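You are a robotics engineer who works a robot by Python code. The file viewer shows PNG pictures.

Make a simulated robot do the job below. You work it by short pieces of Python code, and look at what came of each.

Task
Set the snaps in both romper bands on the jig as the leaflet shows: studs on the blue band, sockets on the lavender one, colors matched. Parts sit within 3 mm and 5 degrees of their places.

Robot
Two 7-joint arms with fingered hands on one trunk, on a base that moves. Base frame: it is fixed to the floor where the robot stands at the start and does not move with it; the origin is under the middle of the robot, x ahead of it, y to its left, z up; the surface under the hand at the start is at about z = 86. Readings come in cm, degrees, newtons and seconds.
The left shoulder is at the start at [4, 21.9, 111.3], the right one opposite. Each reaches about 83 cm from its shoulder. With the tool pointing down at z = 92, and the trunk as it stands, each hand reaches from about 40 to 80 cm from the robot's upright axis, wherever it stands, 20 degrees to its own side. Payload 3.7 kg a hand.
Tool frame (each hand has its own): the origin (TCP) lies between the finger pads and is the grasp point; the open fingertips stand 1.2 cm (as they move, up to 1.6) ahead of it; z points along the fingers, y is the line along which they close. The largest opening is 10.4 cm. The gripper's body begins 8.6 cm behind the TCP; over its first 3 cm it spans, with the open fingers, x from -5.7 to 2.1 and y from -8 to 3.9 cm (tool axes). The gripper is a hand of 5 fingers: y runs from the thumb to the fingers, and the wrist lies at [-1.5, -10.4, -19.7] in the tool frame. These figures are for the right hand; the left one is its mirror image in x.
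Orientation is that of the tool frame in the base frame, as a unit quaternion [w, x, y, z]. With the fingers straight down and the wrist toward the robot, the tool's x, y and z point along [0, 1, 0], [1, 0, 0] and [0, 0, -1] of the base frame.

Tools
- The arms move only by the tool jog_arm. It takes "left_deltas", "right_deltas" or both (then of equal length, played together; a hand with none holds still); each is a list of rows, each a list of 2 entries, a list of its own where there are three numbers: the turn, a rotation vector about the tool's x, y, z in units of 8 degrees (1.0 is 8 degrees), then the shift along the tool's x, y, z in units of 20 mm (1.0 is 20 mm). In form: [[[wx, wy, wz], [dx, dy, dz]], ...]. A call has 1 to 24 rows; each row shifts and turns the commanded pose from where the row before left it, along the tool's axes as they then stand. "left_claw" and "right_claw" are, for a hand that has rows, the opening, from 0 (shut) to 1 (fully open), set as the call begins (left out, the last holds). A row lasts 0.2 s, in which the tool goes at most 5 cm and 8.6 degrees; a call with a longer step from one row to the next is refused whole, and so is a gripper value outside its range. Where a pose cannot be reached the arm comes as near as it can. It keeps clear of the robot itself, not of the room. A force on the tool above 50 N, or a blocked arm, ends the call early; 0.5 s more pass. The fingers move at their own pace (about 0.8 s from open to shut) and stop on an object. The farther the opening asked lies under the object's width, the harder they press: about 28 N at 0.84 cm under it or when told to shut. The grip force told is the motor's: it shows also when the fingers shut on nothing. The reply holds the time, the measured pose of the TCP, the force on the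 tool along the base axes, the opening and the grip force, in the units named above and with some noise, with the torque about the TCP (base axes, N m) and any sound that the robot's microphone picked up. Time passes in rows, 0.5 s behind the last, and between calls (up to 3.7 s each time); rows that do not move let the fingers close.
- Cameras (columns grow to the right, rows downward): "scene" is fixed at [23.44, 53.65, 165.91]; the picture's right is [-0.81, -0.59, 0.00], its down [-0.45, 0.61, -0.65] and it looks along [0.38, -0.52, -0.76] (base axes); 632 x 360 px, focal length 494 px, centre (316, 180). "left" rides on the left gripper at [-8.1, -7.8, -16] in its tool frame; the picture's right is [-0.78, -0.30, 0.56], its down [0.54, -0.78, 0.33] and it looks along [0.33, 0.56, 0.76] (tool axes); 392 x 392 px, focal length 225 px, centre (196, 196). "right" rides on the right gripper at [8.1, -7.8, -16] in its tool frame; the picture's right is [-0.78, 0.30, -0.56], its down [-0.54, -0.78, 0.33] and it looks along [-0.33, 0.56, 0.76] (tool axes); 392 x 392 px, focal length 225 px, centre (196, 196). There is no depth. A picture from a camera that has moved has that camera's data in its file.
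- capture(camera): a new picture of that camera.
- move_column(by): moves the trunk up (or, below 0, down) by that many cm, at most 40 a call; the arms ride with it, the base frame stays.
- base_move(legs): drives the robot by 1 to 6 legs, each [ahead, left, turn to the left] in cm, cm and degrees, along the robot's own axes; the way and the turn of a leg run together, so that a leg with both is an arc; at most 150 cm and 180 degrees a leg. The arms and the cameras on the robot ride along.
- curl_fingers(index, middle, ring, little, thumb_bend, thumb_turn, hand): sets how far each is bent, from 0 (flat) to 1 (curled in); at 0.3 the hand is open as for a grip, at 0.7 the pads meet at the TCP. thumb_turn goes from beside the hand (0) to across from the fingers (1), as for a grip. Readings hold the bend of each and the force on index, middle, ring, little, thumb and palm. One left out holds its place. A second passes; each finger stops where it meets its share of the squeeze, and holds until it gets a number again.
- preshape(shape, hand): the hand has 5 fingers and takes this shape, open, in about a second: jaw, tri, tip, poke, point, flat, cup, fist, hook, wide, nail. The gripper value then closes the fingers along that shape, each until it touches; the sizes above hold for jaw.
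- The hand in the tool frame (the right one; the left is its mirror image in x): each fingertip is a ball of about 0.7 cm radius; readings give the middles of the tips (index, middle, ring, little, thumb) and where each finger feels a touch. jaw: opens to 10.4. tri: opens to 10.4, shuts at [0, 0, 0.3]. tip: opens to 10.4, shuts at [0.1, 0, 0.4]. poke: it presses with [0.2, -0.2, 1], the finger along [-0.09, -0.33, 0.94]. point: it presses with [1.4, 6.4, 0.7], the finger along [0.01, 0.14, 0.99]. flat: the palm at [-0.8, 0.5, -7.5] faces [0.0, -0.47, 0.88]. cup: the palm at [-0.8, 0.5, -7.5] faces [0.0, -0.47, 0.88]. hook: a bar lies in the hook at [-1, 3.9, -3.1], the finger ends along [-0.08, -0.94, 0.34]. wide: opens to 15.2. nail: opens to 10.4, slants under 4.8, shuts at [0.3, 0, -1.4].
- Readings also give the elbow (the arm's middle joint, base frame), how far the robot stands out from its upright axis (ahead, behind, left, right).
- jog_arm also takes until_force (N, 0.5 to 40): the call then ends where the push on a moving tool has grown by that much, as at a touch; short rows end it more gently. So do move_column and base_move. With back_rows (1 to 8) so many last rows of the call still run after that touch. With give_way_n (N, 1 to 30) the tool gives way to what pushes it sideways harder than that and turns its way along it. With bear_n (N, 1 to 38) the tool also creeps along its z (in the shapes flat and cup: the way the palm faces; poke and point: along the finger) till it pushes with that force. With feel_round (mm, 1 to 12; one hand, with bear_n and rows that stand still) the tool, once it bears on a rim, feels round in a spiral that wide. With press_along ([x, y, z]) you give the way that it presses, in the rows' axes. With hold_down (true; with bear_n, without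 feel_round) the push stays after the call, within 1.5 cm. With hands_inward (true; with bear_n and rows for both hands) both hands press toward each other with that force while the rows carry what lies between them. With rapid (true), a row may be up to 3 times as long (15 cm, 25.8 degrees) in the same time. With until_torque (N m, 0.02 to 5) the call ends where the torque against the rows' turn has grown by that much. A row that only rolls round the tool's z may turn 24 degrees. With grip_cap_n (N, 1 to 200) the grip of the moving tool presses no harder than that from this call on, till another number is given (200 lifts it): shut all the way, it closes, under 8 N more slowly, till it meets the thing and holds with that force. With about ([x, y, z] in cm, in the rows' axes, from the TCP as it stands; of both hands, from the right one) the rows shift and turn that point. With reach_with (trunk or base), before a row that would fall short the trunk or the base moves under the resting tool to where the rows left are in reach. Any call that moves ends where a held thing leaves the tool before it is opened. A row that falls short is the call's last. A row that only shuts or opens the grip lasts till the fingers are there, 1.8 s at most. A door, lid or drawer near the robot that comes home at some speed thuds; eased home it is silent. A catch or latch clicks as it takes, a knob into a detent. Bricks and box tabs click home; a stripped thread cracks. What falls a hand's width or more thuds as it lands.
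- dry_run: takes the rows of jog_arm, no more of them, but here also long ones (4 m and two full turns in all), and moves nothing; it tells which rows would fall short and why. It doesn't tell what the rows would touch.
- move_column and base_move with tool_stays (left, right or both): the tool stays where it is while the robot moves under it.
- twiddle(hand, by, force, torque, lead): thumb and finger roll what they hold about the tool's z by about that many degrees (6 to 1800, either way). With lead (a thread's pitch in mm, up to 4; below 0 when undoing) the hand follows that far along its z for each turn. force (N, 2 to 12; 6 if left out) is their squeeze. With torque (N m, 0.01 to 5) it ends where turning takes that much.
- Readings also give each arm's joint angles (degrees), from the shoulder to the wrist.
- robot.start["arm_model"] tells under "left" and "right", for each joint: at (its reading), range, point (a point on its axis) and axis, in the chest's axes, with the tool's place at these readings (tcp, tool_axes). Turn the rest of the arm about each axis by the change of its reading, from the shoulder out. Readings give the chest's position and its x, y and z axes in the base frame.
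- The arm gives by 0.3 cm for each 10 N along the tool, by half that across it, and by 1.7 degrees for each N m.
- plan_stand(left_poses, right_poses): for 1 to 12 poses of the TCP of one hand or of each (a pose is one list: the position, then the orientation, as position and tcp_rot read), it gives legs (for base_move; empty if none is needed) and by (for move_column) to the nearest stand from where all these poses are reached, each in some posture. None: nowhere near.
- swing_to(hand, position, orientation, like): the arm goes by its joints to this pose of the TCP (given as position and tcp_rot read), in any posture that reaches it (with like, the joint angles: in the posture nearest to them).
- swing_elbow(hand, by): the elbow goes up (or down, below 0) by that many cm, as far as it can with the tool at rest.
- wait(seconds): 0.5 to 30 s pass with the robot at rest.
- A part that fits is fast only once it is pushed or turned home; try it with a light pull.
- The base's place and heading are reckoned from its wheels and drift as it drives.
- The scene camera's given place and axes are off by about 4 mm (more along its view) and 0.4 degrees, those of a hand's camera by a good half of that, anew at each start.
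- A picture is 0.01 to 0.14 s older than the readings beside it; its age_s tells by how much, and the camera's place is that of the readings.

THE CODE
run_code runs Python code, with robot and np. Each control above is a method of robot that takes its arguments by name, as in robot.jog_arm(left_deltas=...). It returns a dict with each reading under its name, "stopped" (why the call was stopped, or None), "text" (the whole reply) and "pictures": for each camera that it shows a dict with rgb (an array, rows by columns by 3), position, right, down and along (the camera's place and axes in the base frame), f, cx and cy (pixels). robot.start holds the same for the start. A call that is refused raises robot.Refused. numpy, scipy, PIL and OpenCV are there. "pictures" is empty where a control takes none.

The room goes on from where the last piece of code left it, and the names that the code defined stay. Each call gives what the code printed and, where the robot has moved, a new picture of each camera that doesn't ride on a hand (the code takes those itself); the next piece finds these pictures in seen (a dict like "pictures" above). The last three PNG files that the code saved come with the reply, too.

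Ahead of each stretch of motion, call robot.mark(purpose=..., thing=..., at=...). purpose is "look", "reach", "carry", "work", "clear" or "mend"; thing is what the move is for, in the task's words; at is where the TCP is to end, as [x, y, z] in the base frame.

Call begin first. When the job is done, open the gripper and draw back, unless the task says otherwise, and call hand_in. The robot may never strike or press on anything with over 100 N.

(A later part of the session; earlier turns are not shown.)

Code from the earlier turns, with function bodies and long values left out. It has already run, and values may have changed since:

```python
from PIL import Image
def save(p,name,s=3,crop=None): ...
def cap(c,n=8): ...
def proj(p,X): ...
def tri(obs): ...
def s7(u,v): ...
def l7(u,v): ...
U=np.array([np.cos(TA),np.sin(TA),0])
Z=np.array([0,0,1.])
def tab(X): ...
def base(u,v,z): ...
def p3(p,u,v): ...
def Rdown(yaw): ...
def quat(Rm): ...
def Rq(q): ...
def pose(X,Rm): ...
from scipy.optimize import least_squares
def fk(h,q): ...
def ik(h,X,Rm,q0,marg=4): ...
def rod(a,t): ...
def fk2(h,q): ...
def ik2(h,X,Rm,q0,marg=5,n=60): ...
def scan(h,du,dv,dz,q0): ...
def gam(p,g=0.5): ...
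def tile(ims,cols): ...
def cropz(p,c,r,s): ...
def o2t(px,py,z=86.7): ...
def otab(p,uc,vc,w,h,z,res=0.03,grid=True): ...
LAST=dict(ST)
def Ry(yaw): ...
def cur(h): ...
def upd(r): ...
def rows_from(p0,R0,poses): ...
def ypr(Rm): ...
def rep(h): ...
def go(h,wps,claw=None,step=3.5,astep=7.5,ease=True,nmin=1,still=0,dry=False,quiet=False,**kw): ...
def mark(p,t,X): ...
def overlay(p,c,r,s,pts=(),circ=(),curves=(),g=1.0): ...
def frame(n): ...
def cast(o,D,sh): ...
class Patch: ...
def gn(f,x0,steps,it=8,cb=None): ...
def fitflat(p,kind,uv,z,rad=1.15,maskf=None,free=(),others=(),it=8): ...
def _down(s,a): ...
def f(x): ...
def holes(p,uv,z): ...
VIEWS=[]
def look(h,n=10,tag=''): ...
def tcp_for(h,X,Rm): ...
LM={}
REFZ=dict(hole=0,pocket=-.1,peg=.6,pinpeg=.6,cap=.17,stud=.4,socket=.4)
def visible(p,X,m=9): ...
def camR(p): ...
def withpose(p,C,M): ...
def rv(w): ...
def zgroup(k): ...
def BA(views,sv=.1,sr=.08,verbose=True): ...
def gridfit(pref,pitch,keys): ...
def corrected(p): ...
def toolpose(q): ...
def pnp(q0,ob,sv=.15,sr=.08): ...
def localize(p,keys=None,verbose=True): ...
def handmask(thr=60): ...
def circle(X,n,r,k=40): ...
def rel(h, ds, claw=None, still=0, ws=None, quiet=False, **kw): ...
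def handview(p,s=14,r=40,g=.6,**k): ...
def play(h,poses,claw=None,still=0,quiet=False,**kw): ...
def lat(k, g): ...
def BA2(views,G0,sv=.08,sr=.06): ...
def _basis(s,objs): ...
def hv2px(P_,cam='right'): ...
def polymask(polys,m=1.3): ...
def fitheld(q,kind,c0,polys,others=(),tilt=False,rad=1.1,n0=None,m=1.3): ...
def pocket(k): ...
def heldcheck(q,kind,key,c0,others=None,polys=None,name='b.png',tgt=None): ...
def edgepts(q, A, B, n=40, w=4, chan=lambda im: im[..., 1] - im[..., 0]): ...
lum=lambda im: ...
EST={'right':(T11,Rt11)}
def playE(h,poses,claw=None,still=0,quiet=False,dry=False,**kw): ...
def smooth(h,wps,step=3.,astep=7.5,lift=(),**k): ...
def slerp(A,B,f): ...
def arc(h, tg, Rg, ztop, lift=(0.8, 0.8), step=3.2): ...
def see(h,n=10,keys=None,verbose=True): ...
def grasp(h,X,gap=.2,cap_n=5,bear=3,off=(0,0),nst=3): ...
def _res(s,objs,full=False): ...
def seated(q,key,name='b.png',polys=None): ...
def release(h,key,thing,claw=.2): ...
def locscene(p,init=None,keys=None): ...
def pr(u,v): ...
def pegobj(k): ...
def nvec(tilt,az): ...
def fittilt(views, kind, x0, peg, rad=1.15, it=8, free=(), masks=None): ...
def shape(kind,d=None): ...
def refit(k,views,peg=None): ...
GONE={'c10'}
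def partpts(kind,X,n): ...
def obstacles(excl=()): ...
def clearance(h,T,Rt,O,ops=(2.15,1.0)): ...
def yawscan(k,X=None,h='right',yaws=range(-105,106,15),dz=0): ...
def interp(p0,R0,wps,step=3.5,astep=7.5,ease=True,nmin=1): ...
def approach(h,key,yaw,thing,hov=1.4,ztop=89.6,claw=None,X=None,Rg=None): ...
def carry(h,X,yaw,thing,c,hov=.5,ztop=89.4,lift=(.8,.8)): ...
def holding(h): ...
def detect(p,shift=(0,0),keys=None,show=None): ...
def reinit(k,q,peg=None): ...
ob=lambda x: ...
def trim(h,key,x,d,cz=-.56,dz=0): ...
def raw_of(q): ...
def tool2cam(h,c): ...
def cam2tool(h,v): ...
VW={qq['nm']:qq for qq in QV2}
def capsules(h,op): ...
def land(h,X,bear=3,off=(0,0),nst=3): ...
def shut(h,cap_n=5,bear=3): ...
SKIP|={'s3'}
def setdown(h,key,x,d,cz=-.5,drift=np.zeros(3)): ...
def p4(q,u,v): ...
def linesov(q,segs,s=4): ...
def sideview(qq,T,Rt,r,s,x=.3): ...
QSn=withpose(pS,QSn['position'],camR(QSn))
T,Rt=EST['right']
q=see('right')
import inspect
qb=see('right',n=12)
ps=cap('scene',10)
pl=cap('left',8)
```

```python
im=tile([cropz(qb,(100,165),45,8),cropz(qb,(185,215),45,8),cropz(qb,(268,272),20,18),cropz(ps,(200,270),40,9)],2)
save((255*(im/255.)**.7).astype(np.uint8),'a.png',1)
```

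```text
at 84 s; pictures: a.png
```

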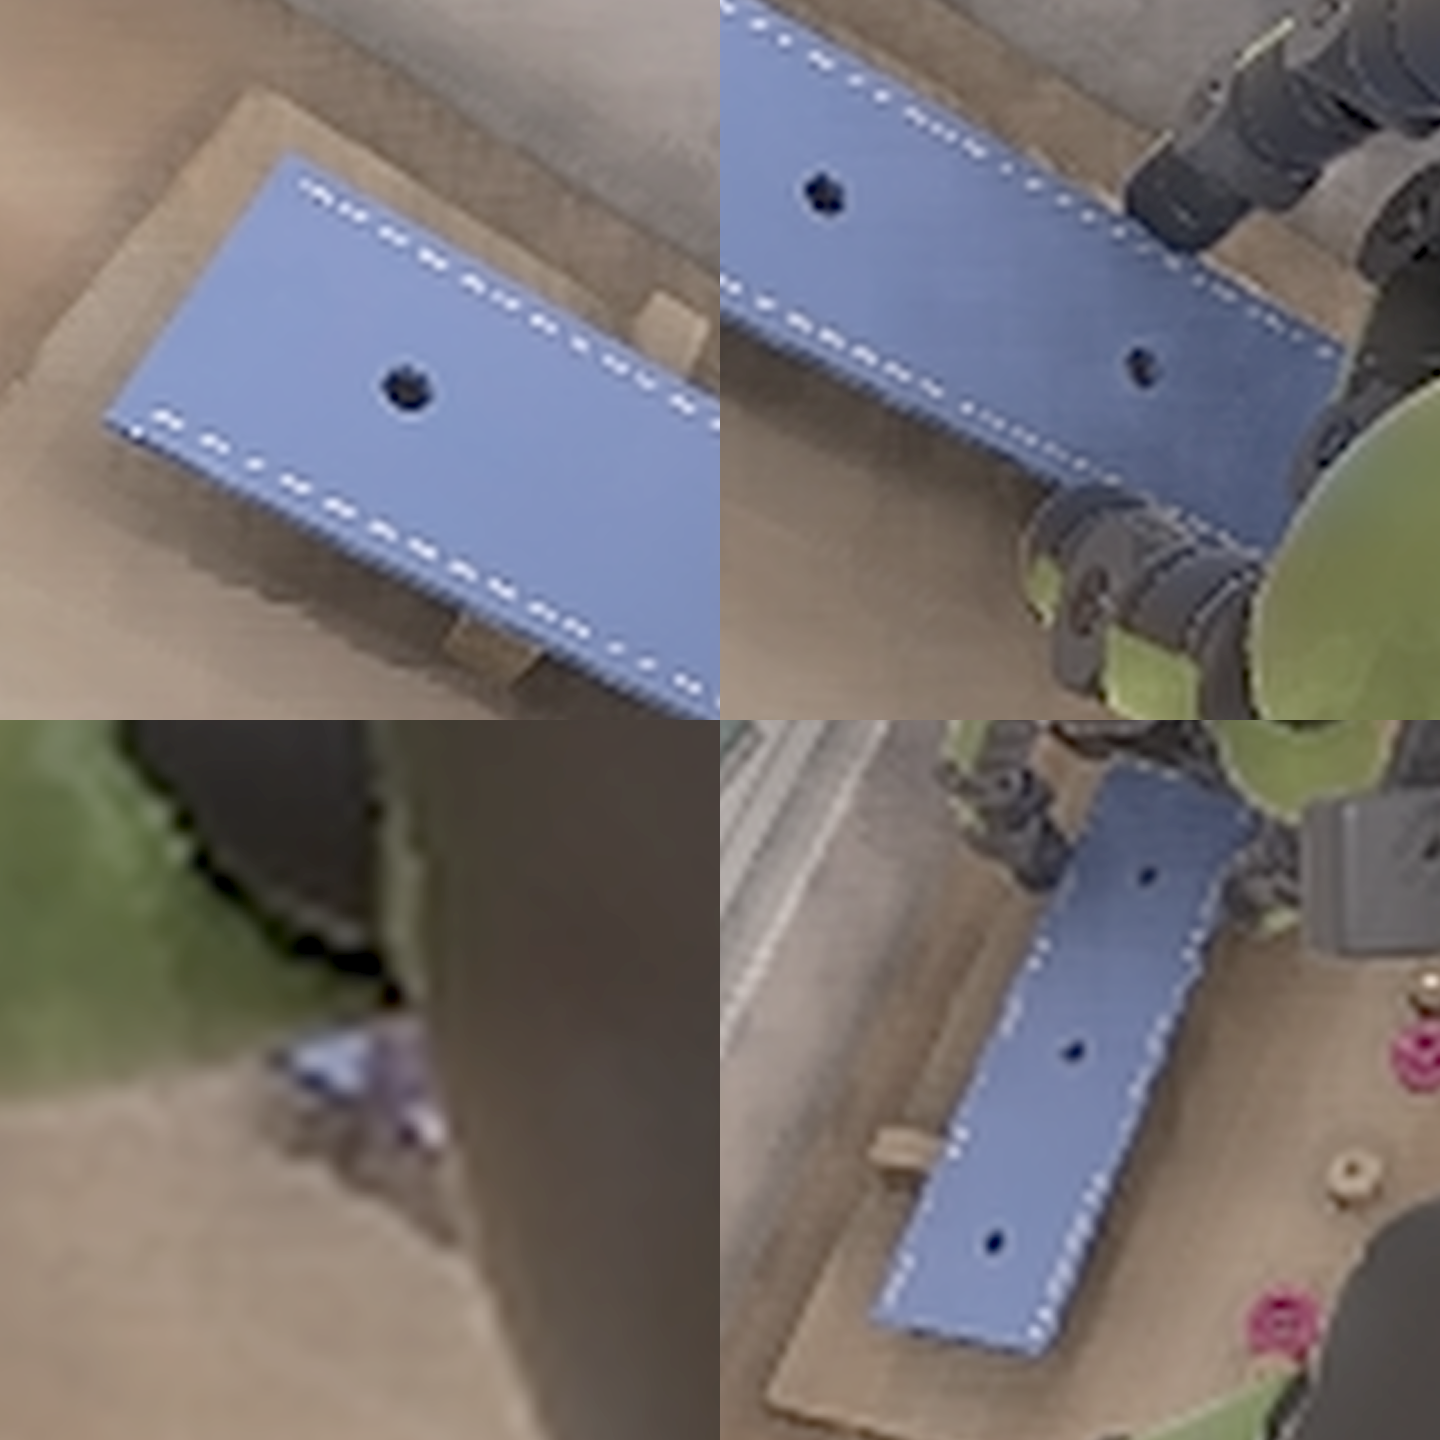

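```python
def darkspot(q,c,r=5):
    g=q['rgb'].astype(float)[...,2]**1.0
    c=np.array(c,float)
    for it in range(3):
        x0,y0=int(round(c[0])),int(round(c[1]));R=r+2
        sub=g[y0-R:y0+R+1,x0-R:x0+R+1];yy,xx=np.mgrid[y0-R:y0+R+1,x0-R:x0+R+1]
        d=np.hypot(xx-c[0],yy-c[1]);ring=(d>r-1)&(d<r+1)
        A=np.c_[np.ones(ring.sum()),xx[ring]-c[0],yy[ring]-c[1]];co=np.linalg.lstsq(A,sub[ring],rcond=None)[0]
        bg=co[0]+co[1]*(xx-c[0])+co[2]*(yy-c[1]);w=np.clip(1-sub/bg-.08,0,None)*(d<=r-1)
        c=np.array([(w*xx).sum(),(w*yy).sum()])/w.sum()
    return c
def bandframe(x): # x: u,v,z of top centre, yaw, roll about long axis (+ = far edge up), pitch (+ = left end up)
    B0=np.stack([base(1,0,0)-base(0,0,0),base(0,1,0)-base(0,0,0),Z],1)
    Rb=B0@rv([0,0,x[3]])@rv([x[5],0,0])@rv([0,-x[4],0])
    return base(*x[:3]),Rb
def bpt(x,a,s,dz=0):
    C,Rb=bandframe(x);return C+Rb@np.array([a,s,dz])
BW,BL,BT=1.68,10.4,.22
blue=lambda im:im[...,2]-im[...,0]
def lineres(q,A,B,pts):
    a,b=proj(q,A),proj(q,B);d=(b-a)/np.linalg.norm(b-a);return (pts-a)@np.array([-d[1],d[0]])
qs=dict(QSn);qs['rgb']=ps['rgb']
pl['cam']='left';pl['jaw']=True;pl['t']=LAST['t']
ql=localize(pl)
x0=np.array([72.8,-2.1,89.0,-2,-3,0.])
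for nm,q in(('r',qb),('s',qs),('l',ql)):
    print(nm,[proj(q,bpt(x0,0,s)).round(1) for s in(8.4,4.2,0)])
hr=[darkspot(qb,c,6) for c in((106,168.5),(153,194),(193,216))]
hs=[darkspot(qs,c,4) for c in((190.4,288),(199.3,266.7),(207.5,247.3))]
print(hr,hs)
for a,b in zip(hr,hs):
    X,e=tri([(qb,*a),(qs,*b)]);print(tab(X).round(3),e)
save(cropz(ql,(320,115),45,10),'a.png',1)
```

```text
loc [-0.11  0.01  0.1 ] [-0.01  0.01  0.01] {'p0': 0.36, 'q0': 0.1, 'q1': 0.59, 'p2': 0.69, 'q2': 0.06, 's12': 0.84, 'k1': 0.1, 'k11': 0.31}
r [array([109.2, 165.1]), array([154.3, 193.2]), array([193. , 217.4])]
s [array([187.9, 287.1]), array([198.2, 266.5]), array([207.9, 247.1])]
l [array([292.2, 132.8]), array([312.6, 119.6]), array([334.4, 105.4])]
[array([105.90411943, 168.8189425 ]), array([153.04657043, 194.47201891]), array([192.71703697, 216.01856141])] [array([190.51556547, 288.08816168]), array([199.36897811, 266.9284459 ]), array([207.50768212, 247.41324445])]
[72.597  6.365 89.039] [array([-0.3 ,  0.23]), array([-0.12, -0.12])]
[72.659  2.209 89.174] [array([-0.17,  0.09]), array([-0.05, -0.08])]
[72.763 -1.902 89.23 ] [array([-0.17, -0.01]), array([ 0.  , -0.09])]
at 84 s; pictures: a.png
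```

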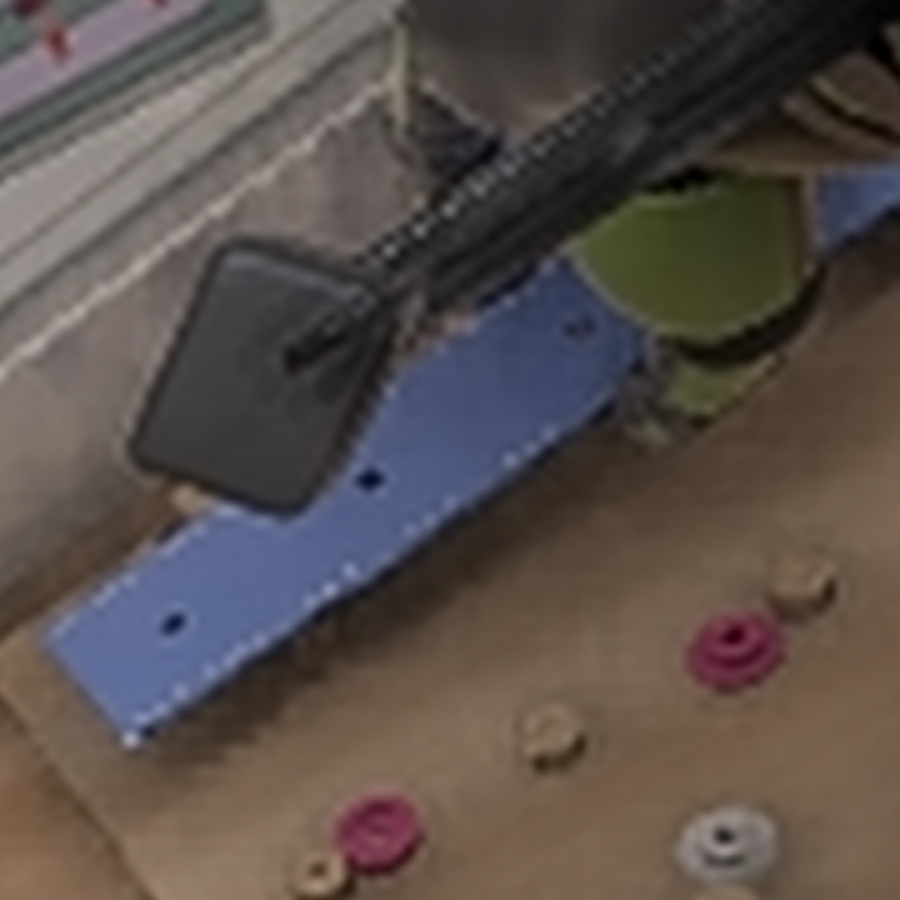

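```python
hl=[darkspot(ql,c,3) for c in((292.4,132.4),(312,118))]
def bandobs(q,x,holes,edges,r=6):
    ob=[]
    for s in holes:
        ob.append(('h',q,s,darkspot(q,proj(q,bpt(x,0,s)),r)))
    for A,B in edges:
        pts=edgepts(q,bpt(x,*A),bpt(x,*B),n=30,w=3,chan=blue)
        if len(pts)>4: ob.append(('e',q,(A,B),pts))
    return ob
def bandres(x,obs,we=1.):
    r=[]
    for o in obs:
        q=o[1];w={'right':1,'left':.4}.get(q.get('cam'),.6)
        if o[0]=='h': r.append((proj(q,bpt(x,0,o[2]))-o[3])/.12*w)
        else: r.append(lineres(q,bpt(x,*o[2][0]),bpt(x,*o[2][1]),o[3])/.15*w*we*(2/len(o[3]))**.5)
    return r
obs=[('h',qb,s,c) for s,c in zip((8.4,4.2,0),hr)]+[('h',qs,s,c) for s,c in zip((8.4,4.2,0),hs)]+[('h',ql,s,c) for s,c in zip((8.4,4.2),hl)]
f=lambda x:np.r_[np.concatenate(bandres(x,obs)),(x[4]+4)/1]
x=least_squares(f,x0).x;print(x.round(3),[a.round(1) for a in bandres(x,obs)])
ER=[((BW,10.1,0),(BW,2,0)),((-BW+.2,BL,0),(BW-.2,BL,0)),((-BW,10.1,-BT),(-BW,1.5,-BT))]
obs2=obs+bandobs(qb,x,[],ER)
x2=least_squares(lambda x:np.concatenate(bandres(x,obs2)),x,loss='soft_l1').x;print(x2.round(3),[(a.round(1) if len(a)==2 else (a.mean()*(len(a)/2)**.5*.15).round(2)) for a in bandres(x2,obs2)])
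def bandcurves(x):
    c=[np.array([bpt(x,a,s,dz) for a,s in((BW,BL),(BW,-BL),(-BW,-BL),(-BW,BL),(BW,BL))]) for dz in(0,-BT)]
    return [(c[0],(255,255,0)),(c[1],(255,0,0))]+[(circle(bpt(x,0,s),bandframe(x)[1][:,2],.225),(0,255,0)) for s in(8.4,4.2,0,-4.2,-8.4)]
save(tile([overlay(qb,(100,165),45,8,curves=bandcurves(x2)),overlay(qb,(185,215),45,8,curves=bandcurves(x2)),overlay(qb,(268,272),20,18,curves=bandcurves(x2)),overlay(ql,(330,110),60,6,curves=bandcurves(x2))],2),'a.png',1)
```

```text
[72.901 -2.031 89.012  2.253 -4.     0.948] [array([-0.3, -1.1]), array([1. , 0.1]), array([-0. ,  0.2]), array([-0.5, -2.1]), array([-1.3, -0.5]), array([-1.2, -0.9]), array([2.7, 5.9]), array([2.7, 7.2])]
[72.908 -2.031 89.014  1.801  1.453  0.334] [array([ 0.5, -2.9]), array([ 0.5, -1.6]), array([ 0.3, -0.3]), array([-2. , -1.2]), array([-2.2, -0.1]), array([-1.4, -0.9]), array([2.4, 6. ]), array([2.4, 7.3]), np.float64(-0.1), np.float64(0.01), np.float64(-0.18)]
at 84 s; pictures: a.png
```

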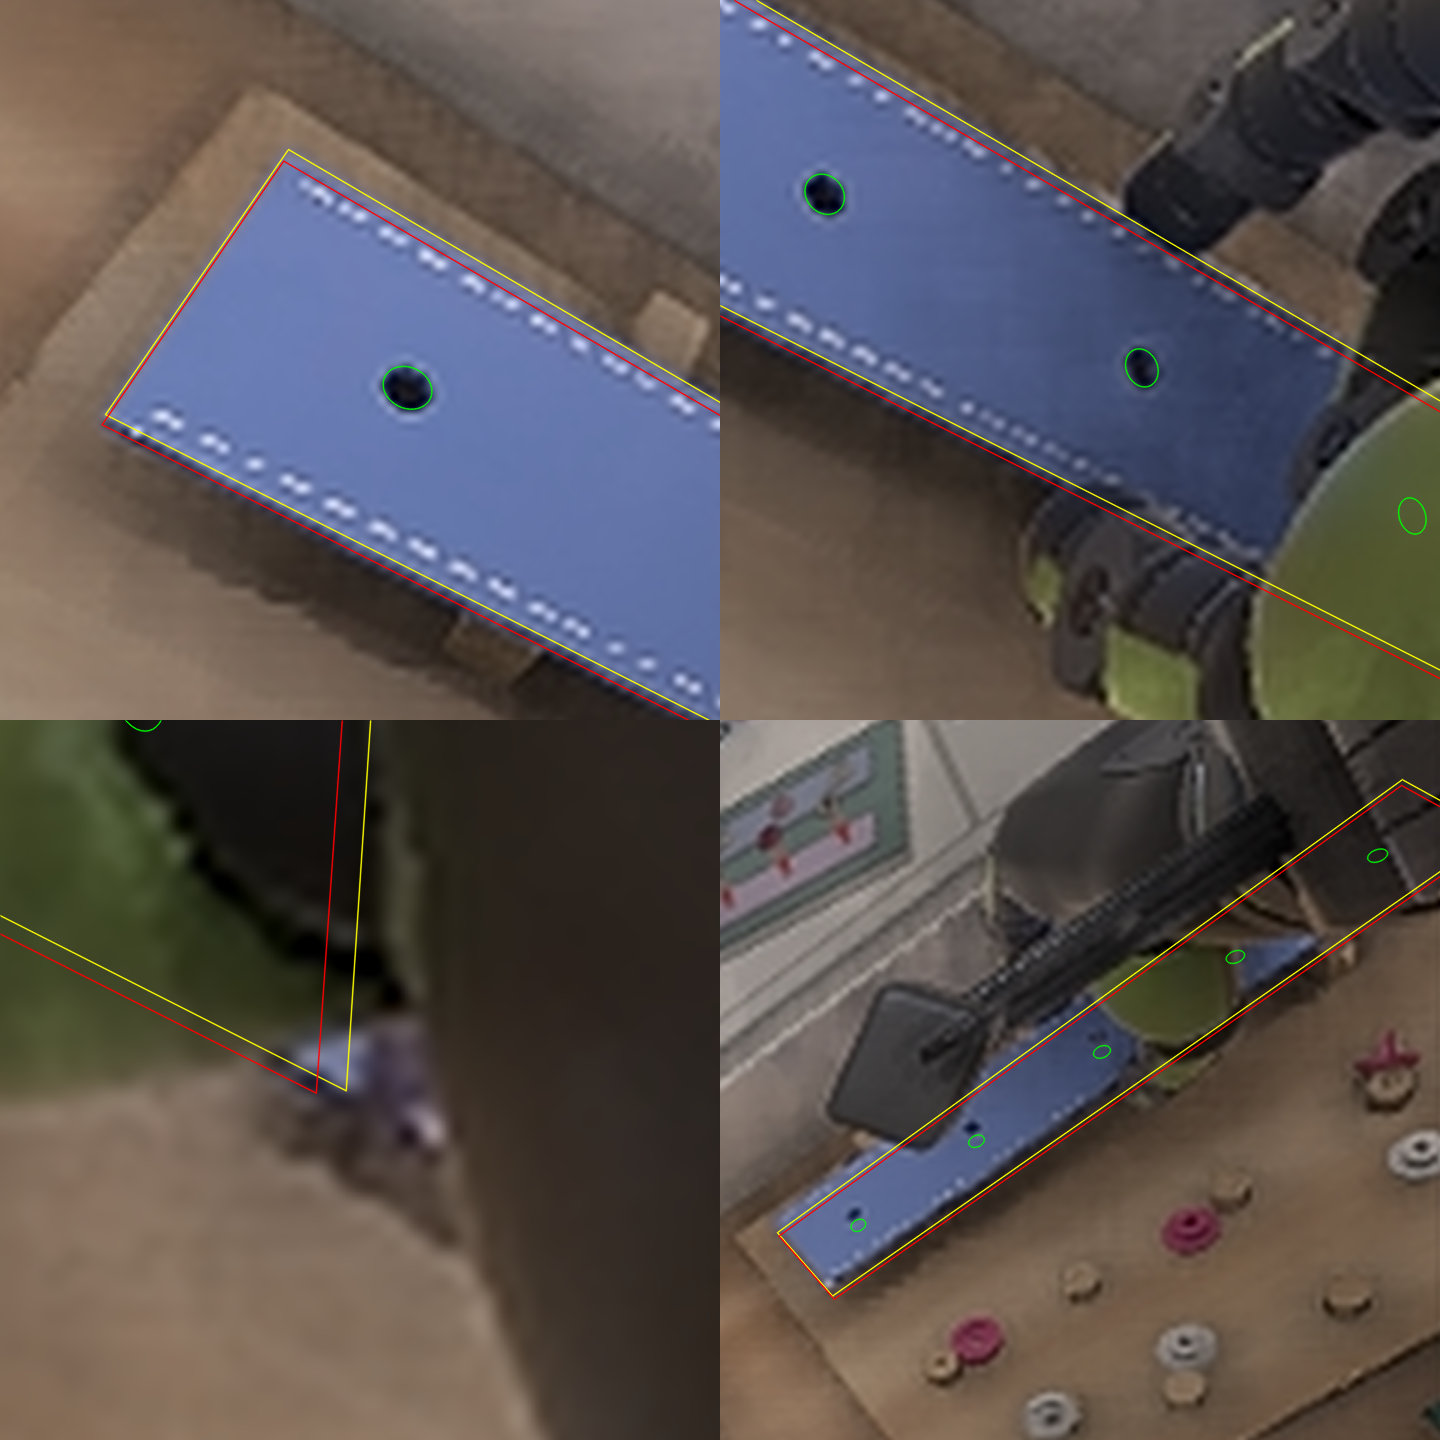

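```python
print(tab(ql['position']),tab(qb['position']),tab(qs['position']))
def lmcurves(ks=None):
    cs=[]
    for k,(kind,X) in LM.items():
        if k in GONE or k[0] in GONE: continue
        r={'peg':.5,'pinpeg':.5,'cap':.755,'stud':.72,'socket':.71,'hole':.225,'pocket':.795}[kind]
        zz={'peg':.74,'pinpeg':.74,'cap':.21,'stud':.2,'socket':.55,'hole':0,'pocket':0}[kind]
        cs.append((circle(base(X[0],X[1],X[2]+zz),Z,r),(0,255,0)))
    return cs
save(tile([overlay(ql,(345,145),45,8,curves=lmcurves()),overlay(qs,(245,255),45,8,curves=lmcurves()+bandcurves(x2)),overlay(qs,(260,160),45,8,curves=lmcurves()),overlay(qs,(330,220),45,8,curves=lmcurves())],2),'a.png',1)
```

```text
[ 44.04110268  13.13340099 129.65397742] [ 63.04113791   6.24222173 105.22061739] [ 42.27463084  41.08605652 165.3128291 ]
at 84 s; pictures: a.png
```

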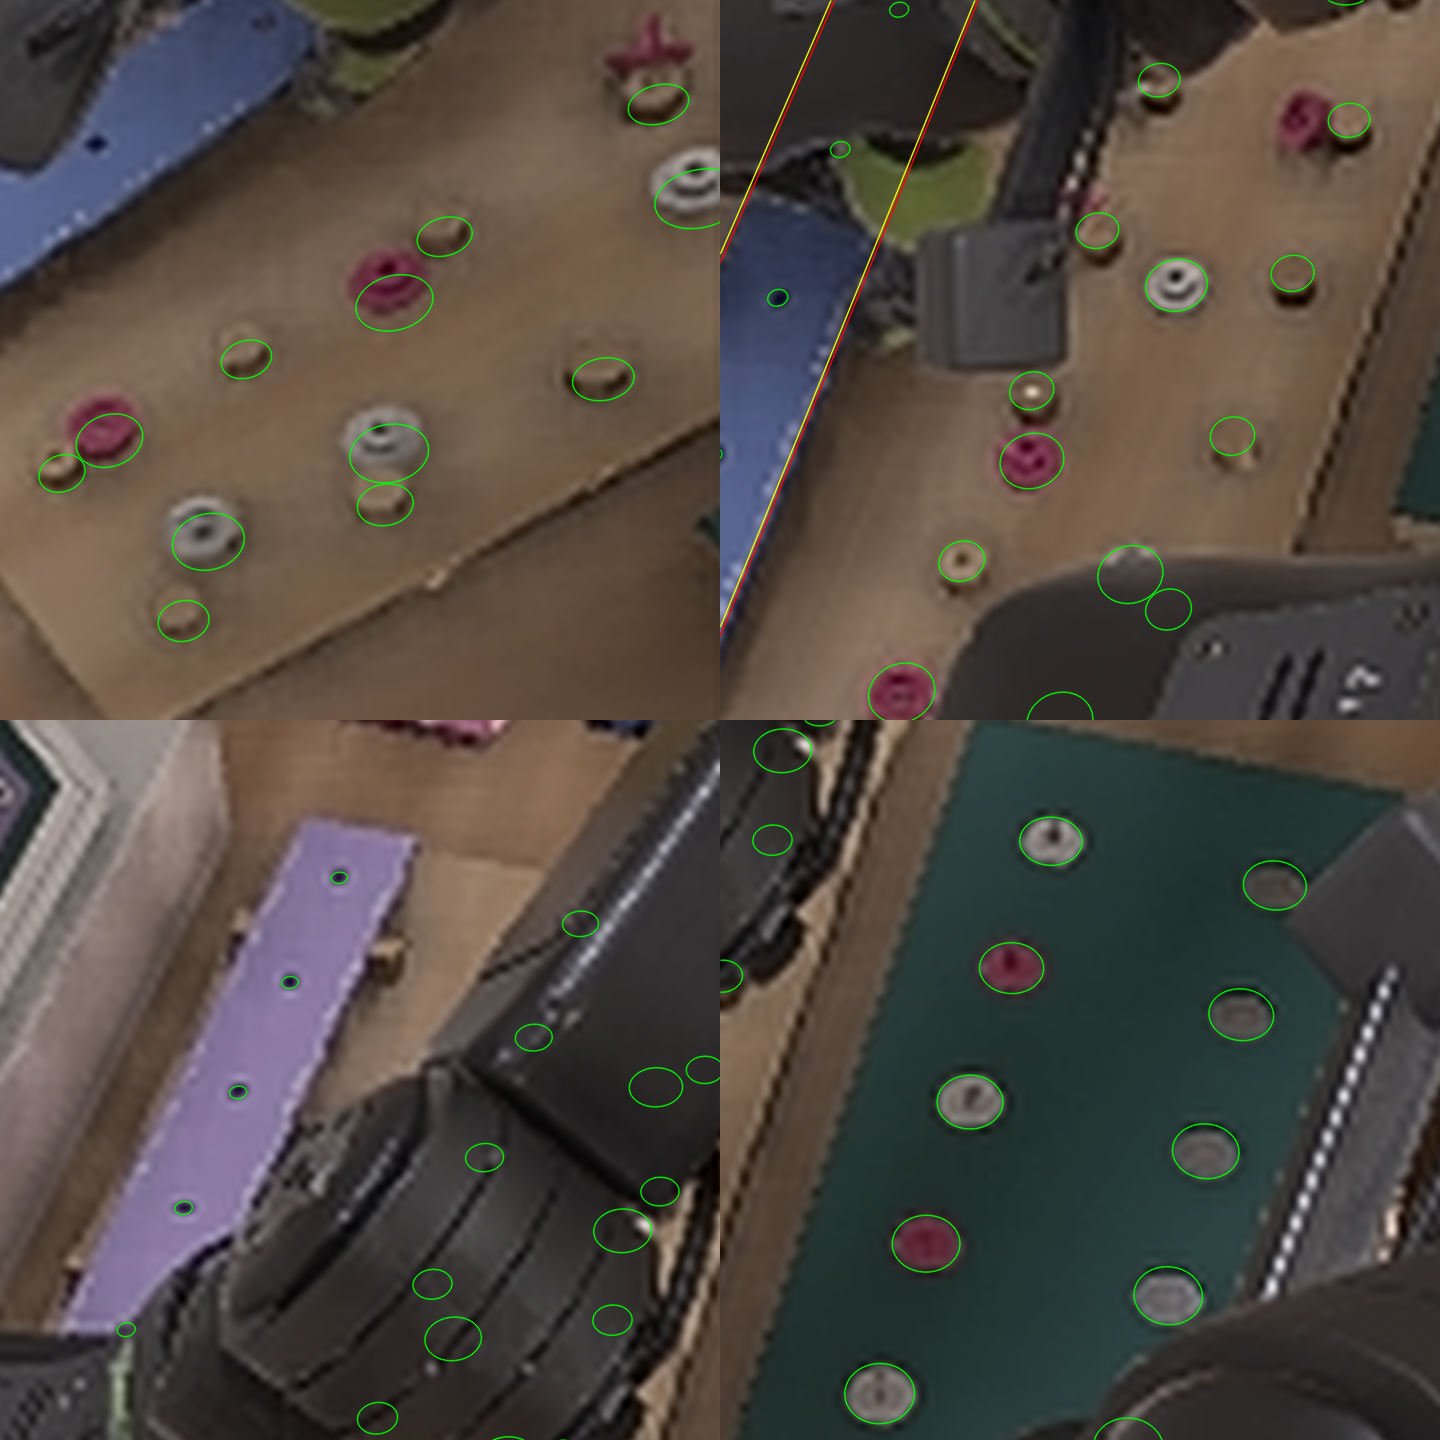

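```python
print([(i,round(v['t'],1),tab(v['tcp']).round(1)) for i,v in enumerate(VIEWS)][-14:])
```

```text
Traceback (most recent call last):
  File "code86", line 1, in <module>
    print([(i,round(v['t'],1),tab(v['tcp']).round(1)) for i,v in enumerate(VIEWS)][-14:])
                    ~^^^^^
KeyError: 't'
at 84 s; pictures: none, as the robot has not moved
```

```python
for i,v in list(enumerate(VIEWS))[-14:]:
    print(i,v.get('t'),tab(v['tcp']).round(2))
```

```text
36 64.8 [55.35 -9.06 87.03]
37 69.2 [70.72 -2.3  90.77]
38 69.2 [ 52.26  21.04 113.55]
39 70.5 [70.73 -2.31 90.79]
40 70.5 [ 52.27  21.05 113.54]
41 72.3 [71.19 -2.32 89.7 ]
42 73.4 [71.06 -2.4  88.49]
43 74.6 [71.08 -2.4  88.53]
44 75.6 [71.08 -2.39 88.52]
45 79.2 [71.08 -2.4  88.52]
46 81.2 [71.08 -2.4  88.52]
47 82.2 [71.08 -2.4  88.52]
48 84.1 [71.02 -2.28 89.54]
49 84.1 [71.02 -2.28 89.54]
at 84 s; pictures: none, as the robot has not moved
```

```python
res={}
for i in(37,41,47):
    q=localize(VIEWS[i],verbose=False);q['cam']='right'
    xi=np.array([73.83,-2.027,88.0,-.42,0,0]) if i<47 else np.array([72.9,-2.03,88.0,1.8,0,0])
    ob=bandobs(q,xi,(8.4,4.2,0),[])
    y=least_squares(lambda y:np.concatenate(bandres([y[0],y[1],88.,y[2],0,0],ob)),xi[[0,1,3]]).x
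    xi=np.array([y[0],y[1],88.,y[2],0,0])
    xf=least_squares(lambda y:np.concatenate(bandres([y[0],y[1],y[3],y[2],0,y[4]],ob)),[*y,88,0]).x
    ob2=bandobs(q,xi,[],ER)
    print(i,xi.round(3),[a.round(1) for a in bandres(xi,ob)],'free',xf.round(3),'edges px',[lineres(q,bpt(xi,*o[2][0]),bpt(xi,*o[2][1]),o[3])[[*range(3),*range(-3,0)]].reshape(2,3).mean(1).round(2) for o in ob2])
    res[i]=(q,xi)
obs=[('h',qb,s,c) for s,c in zip((8.4,4.2,0),hr)]+[('h',qs,s,c) for s,c in zip((8.4,4.2,0),hs)]
xh=least_squares(lambda x:np.r_[np.concatenate(bandres(x,obs)),(x[4]+3)/1],x2).x
print(xh.round(3),[a.round(1) for a in bandres(xh,obs)])
for roll in(2,0,-2,-4,-6):
    xi=xh.copy();xi[4]=roll;ob2=bandobs(qb,xi,[],ER)
    print(roll,[lineres(qb,bpt(xi,*o[2][0]),bpt(xi,*o[2][1]),o[3])[[*range(3),*range(-3,0)]].reshape(2,3).mean(1).round(2) for o in ob2])
q,xi=res[41]
save(tile([overlay(q,proj(q,bpt(xi,0,8)),35,10,curves=bandcurves(xi)),overlay(qb,proj(qb,bpt(xh,0,8)),35,10,curves=bandcurves(xh))],2),'a.png',1)
```

```text
37 [73.826 -2.003 88.    -0.427  0.     0.   ] [array([0.1, 0.1]), array([-0.8, -0.6]), array([0.9, 0.4])] free [73.843 -2.004  0.236 87.967  1.15 ] edges px [array([-0.51, -0.41]), array([0.02, 0.18]), array([-0.27,  0.35])]
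41 [73.815 -2.003 88.    -0.441  0.     0.   ] [array([-0.8, -0.8]), array([-0.4,  0.3]), array([1.7, 0.3])] free [73.849 -2.013 -0.224 87.934  0.425] edges px [array([-0.5 , -0.48]), array([0.11, 0.09]), array([-0.15, -0.25])]
47 [73.101 -2.103 88.     1.768  0.     0.   ] [array([-0.7, -0.4]), array([0.3, 0. ]), array([0.9, 0.3])] free [ 7.3120e+01 -2.1100e+00  1.7320e+00  8.7964e+01 -3.3000e-02] edges px [array([-0.61, -0.48]), array([0.06, 0.22]), array([-0.64, -0.25])]
[72.903 -2.035 89.003  2.051 -3.     0.495] [array([-0.6,  0.1]), array([0.1, 0.4]), array([-0.1,  0.5]), array([-0.9, -1.3]), array([-1.5, -0.1]), array([-1.2, -0.8])]
2 [array([-0.27, -0.14]), array([-0.16,  0.13]), array([-0.74, -0.5 ])]
0 [array([-0.73, -0.57]), array([-0.04,  0.02]), array([-0.44, -0.32])]
-2 [array([-1.15, -0.92]), array([ 0.  , -0.01]), array([-0.18, -0.07])]
-4 [array([-1.63, -1.33]), array([ 0.05, -0.1 ]), array([0.09, 0.18])]
-6 [array([-2.09, -1.75]), array([ 0.17, -0.13]), array([0.48, 0.49])]
at 84 s; pictures: a.png
```

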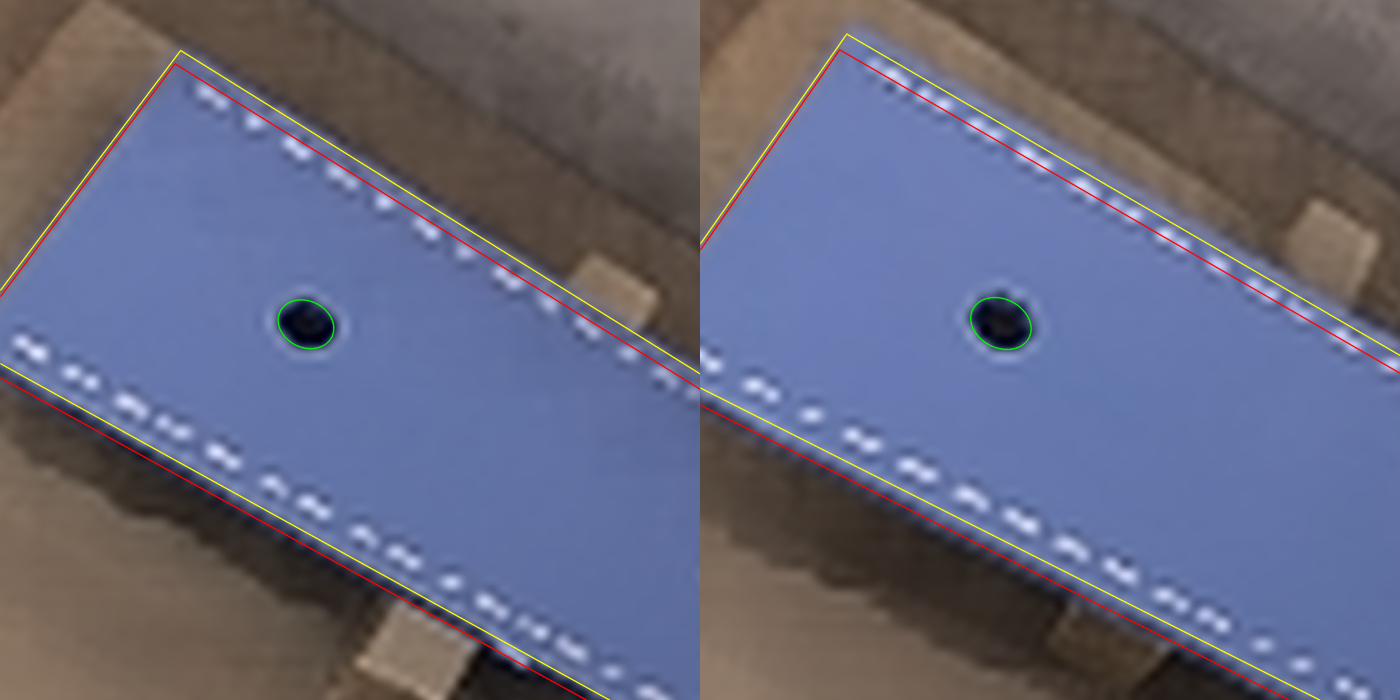

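```python
xh=np.array([72.905,-2.035,89.0,1.92,.5,.25])
def band_in_tool(x,h='right'):
    T,Rt=EST[h];C,Rb=bandframe(x);return Rt.T@(C-T),Rt.T@Rb
def tool_for_band(x,bt):
    C,Rb=bandframe(x);Rt=Rb@bt[1].T;return C-Rt@bt[0],Rt
def band_from_tool(bt,h='right'):
    T,Rt=EST[h];C=T+Rt@bt[0];Rb=Rt@bt[1]
    return least_squares(lambda x:np.r_[bandframe(x)[0]-C,(bandframe(x)[1]-Rb).ravel()*10],[*tab(C),0,0,0]).x
BTL=band_in_tool(xh);print(BTL[0].round(3))
POST={f'F{i}':LM[f'F{i}'][1][:2]+np.array(d) for i,d in enumerate([(-.04,.04),(-.01,-.03),(0,0),(-.03,.01),(-.06,.03)])}
P=np.array(list(POST.values()));pc=P.mean(0);pyaw=-np.degrees(np.polyfit(P[:,1],P[:,0],1)[0]);print(pc,pyaw)
xt=np.array([*pc,88.85,pyaw,0,0])
tg,Rg=tool_for_band(xt,BTL);print(tab(tg),ypr(Rg))
p0,R0_=EST['right']
n=17;s=np.arange(1,n+1)/n;f=s**3*(10-15*s+6*s*s)*.5+.5*(3*s*s-2*s**3)
poses=[]
for si,fi in zip(s,f):
    X=p0+(tg-p0)*fi;X[2]+=1.5*np.sin(np.pi*si)**1.0;poses.append((X,slerp(R0_,Rg,fi)))
print([tab(p[0]).round(1).tolist() for p in poses])
print(playE('right',poses,dry=True))
```

```text
[0.433 1.955 0.539]
[ 55.19340803 -13.160141  ] -0.5480945135275068
[ 53.19891297 -13.4018852   89.36333238] (np.float64(-5.45), array([ 0.78, -0.42]))
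[[70.8, -2.4, 89.8], [70.5, -2.7, 90.0], [69.8, -3.0, 90.3], [68.9, -3.6, 90.5], [67.7, -4.4, 90.7], [66.3, -5.3, 90.8], [64.7, -6.3, 90.9], [62.9, -7.3, 90.9], [61.2, -8.4, 90.9], [59.5, -9.5, 90.9], [57.9, -10.5, 90.7], [56.4, -11.4, 90.6], [55.2, -12.1, 90.4], [54.3, -12.7, 90.2], [53.7, -13.1, 89.9], [53.3, -13.3, 89.6], [53.2, -13.4, 89.4]]
every row is in reach
right fingertips at the last pose, as now bent (base frame): [[58.2, 9.0, 88.9], [54.1, 6.3, 94.1], [54.2, 4.6, 94.9], [54.4, 3.5, 95.6], [53.9, 7.3, 89.3]]
at 84 s; pictures: scene
```

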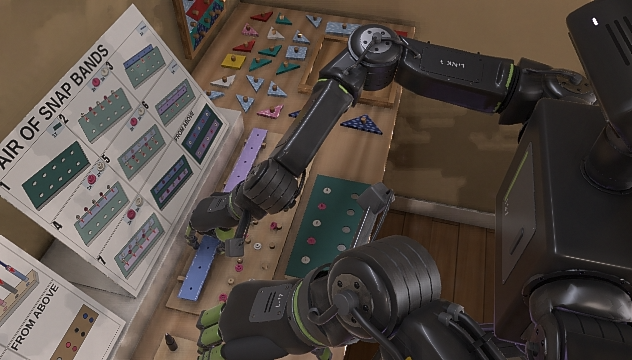

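```python
mark('carry','blue band',tg)
playE('right',poses,still=2)
qb=see('right',n=12)
ps=cap('scene',10);qs=dict(QSn);qs['rgb']=ps['rgb']
xe=band_from_tool(BTL);print(xe.round(3))
save(qb,'a.png',2)
save(tile([overlay(qb,(100,165),45,8,curves=bandcurves(xe)),overlay(qb,(185,215),45,8,curves=bandcurves(xe)),overlay(qb,(268,272),20,18,curves=bandcurves(xe)),overlay(qs,(315,230),50,7.2,curves=bandcurves(xe))],2),'b.png',1)
```

```text
right t 88.0 uvz [ 53.05 -13.48  89.32] yaw,tilt -5.43 [ 0.95 -0.9 ] F [-0.2 -0.8 -0.8] open 3.15 grip 1.1 ff [1.2, 0.0, 0.1, 0.1, 1.2, 0.0] stop None
  tips [0.65, 4.17, 0.45] [0.24, -0.48, 0.07] q [103.0, 24.6, -107.5, 130.6, -124.0, 88.8, -65.0]
  >> right_touch: [[0.58, 3.6, 0.52], -, -, -, [0.19, 0.2, 0.28]]
  >> right joints allow a turn about the tool's z of: [270.0, -70.0]
see [ 53.132 -13.441  89.314] -5.54 [ 0.93 -0.85] vs expected [-0.07 -0.04 -0.05] n 15 med 0.1 bad []
[ 55.129 -13.206  88.804  -0.645   0.156  -0.428]
at 88 s; pictures: scene, a.png, b.png
```

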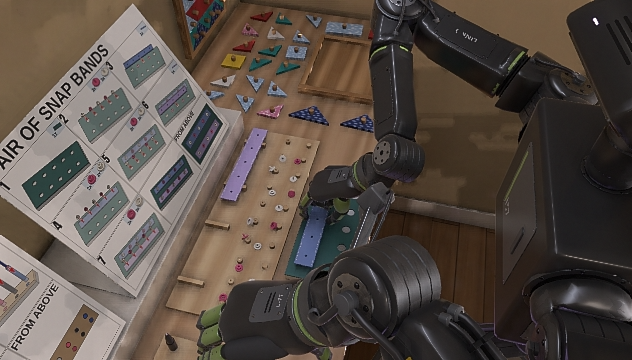

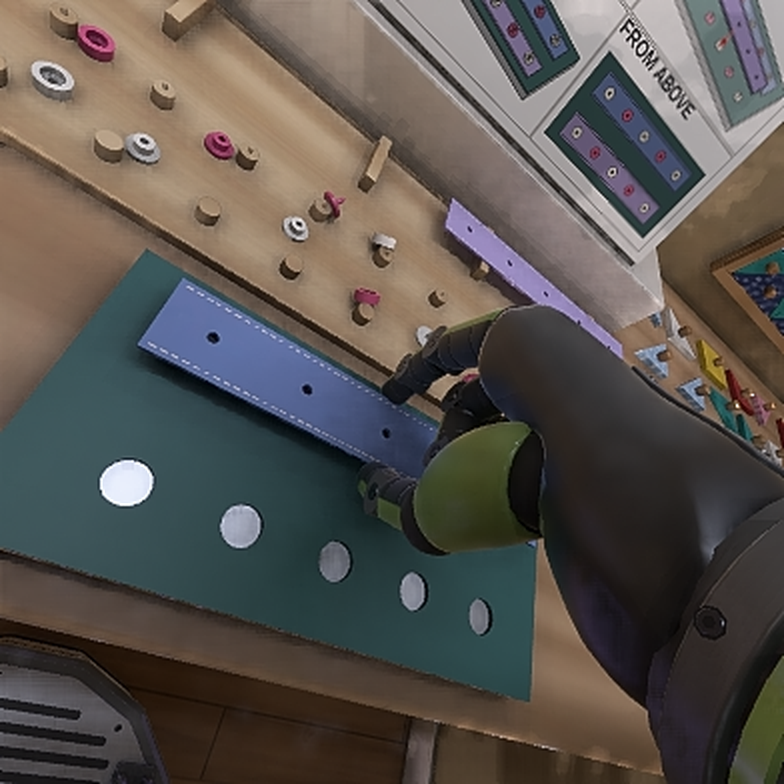

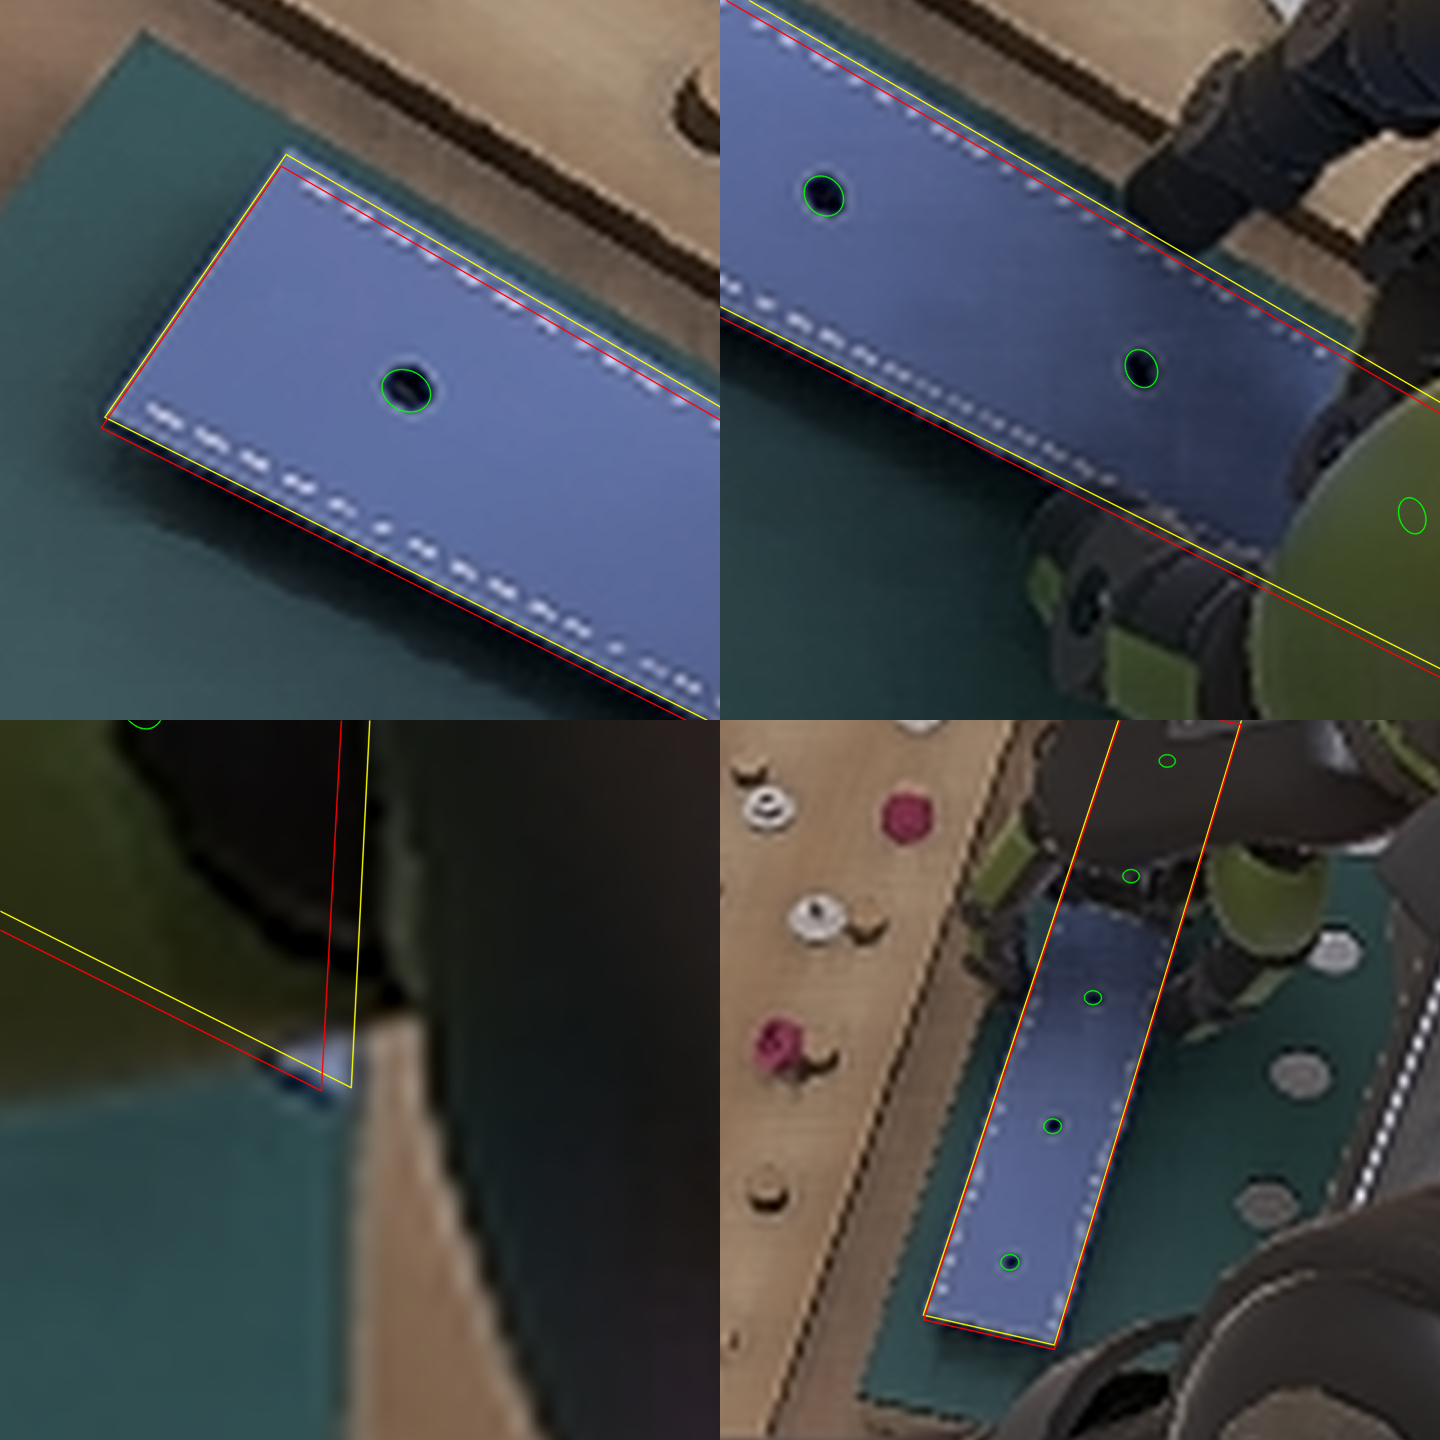

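```python
obs=bandobs(qb,xe,(8.4,4.2,0),[])+bandobs(qs,xe,(8.4,4.2,0),[],r=4)
xn=least_squares(lambda x:np.r_[np.concatenate(bandres(x,obs)),(x[4]-xe[4])/1],xe).x
print(xn.round(3),[a.round(1) for a in bandres(xn,obs)]);print([a.round(1) for a in bandres(xe,obs)])
q47,x47=res[47]
ims=[]
for q,x in((q47,x47),(qb,xe),(qb,xn)):
    c=proj(q,bpt(x,-BW,-BL));ims.append(overlay(q,c,10,24,curves=bandcurves(x),g=.7))
for q,x in((q47,x47),(qb,xe),(qb,xn)):
    c=proj(q,bpt(x,-BW,BL));ims.append(overlay(q,c,10,24,curves=bandcurves(x),g=.7))
save(tile(ims,3),'a.png',1)
```

```text
[ 55.11  -13.205  88.801  -0.75    0.156   0.184] [array([-0.7, -0. ]), array([0.2, 0.5]), array([-0.1,  0.1]), array([-1.1, -1.5]), array([-0.9, -0.4]), array([-0.5, -0.6])]
[array([-3. ,  3.8]), array([-1.2,  1.1]), array([ 0.5, -1.4]), array([-1.1, -0.3]), array([-1.2,  0.2]), array([-0.9, -0.8])]
at 88 s; pictures: a.png
```

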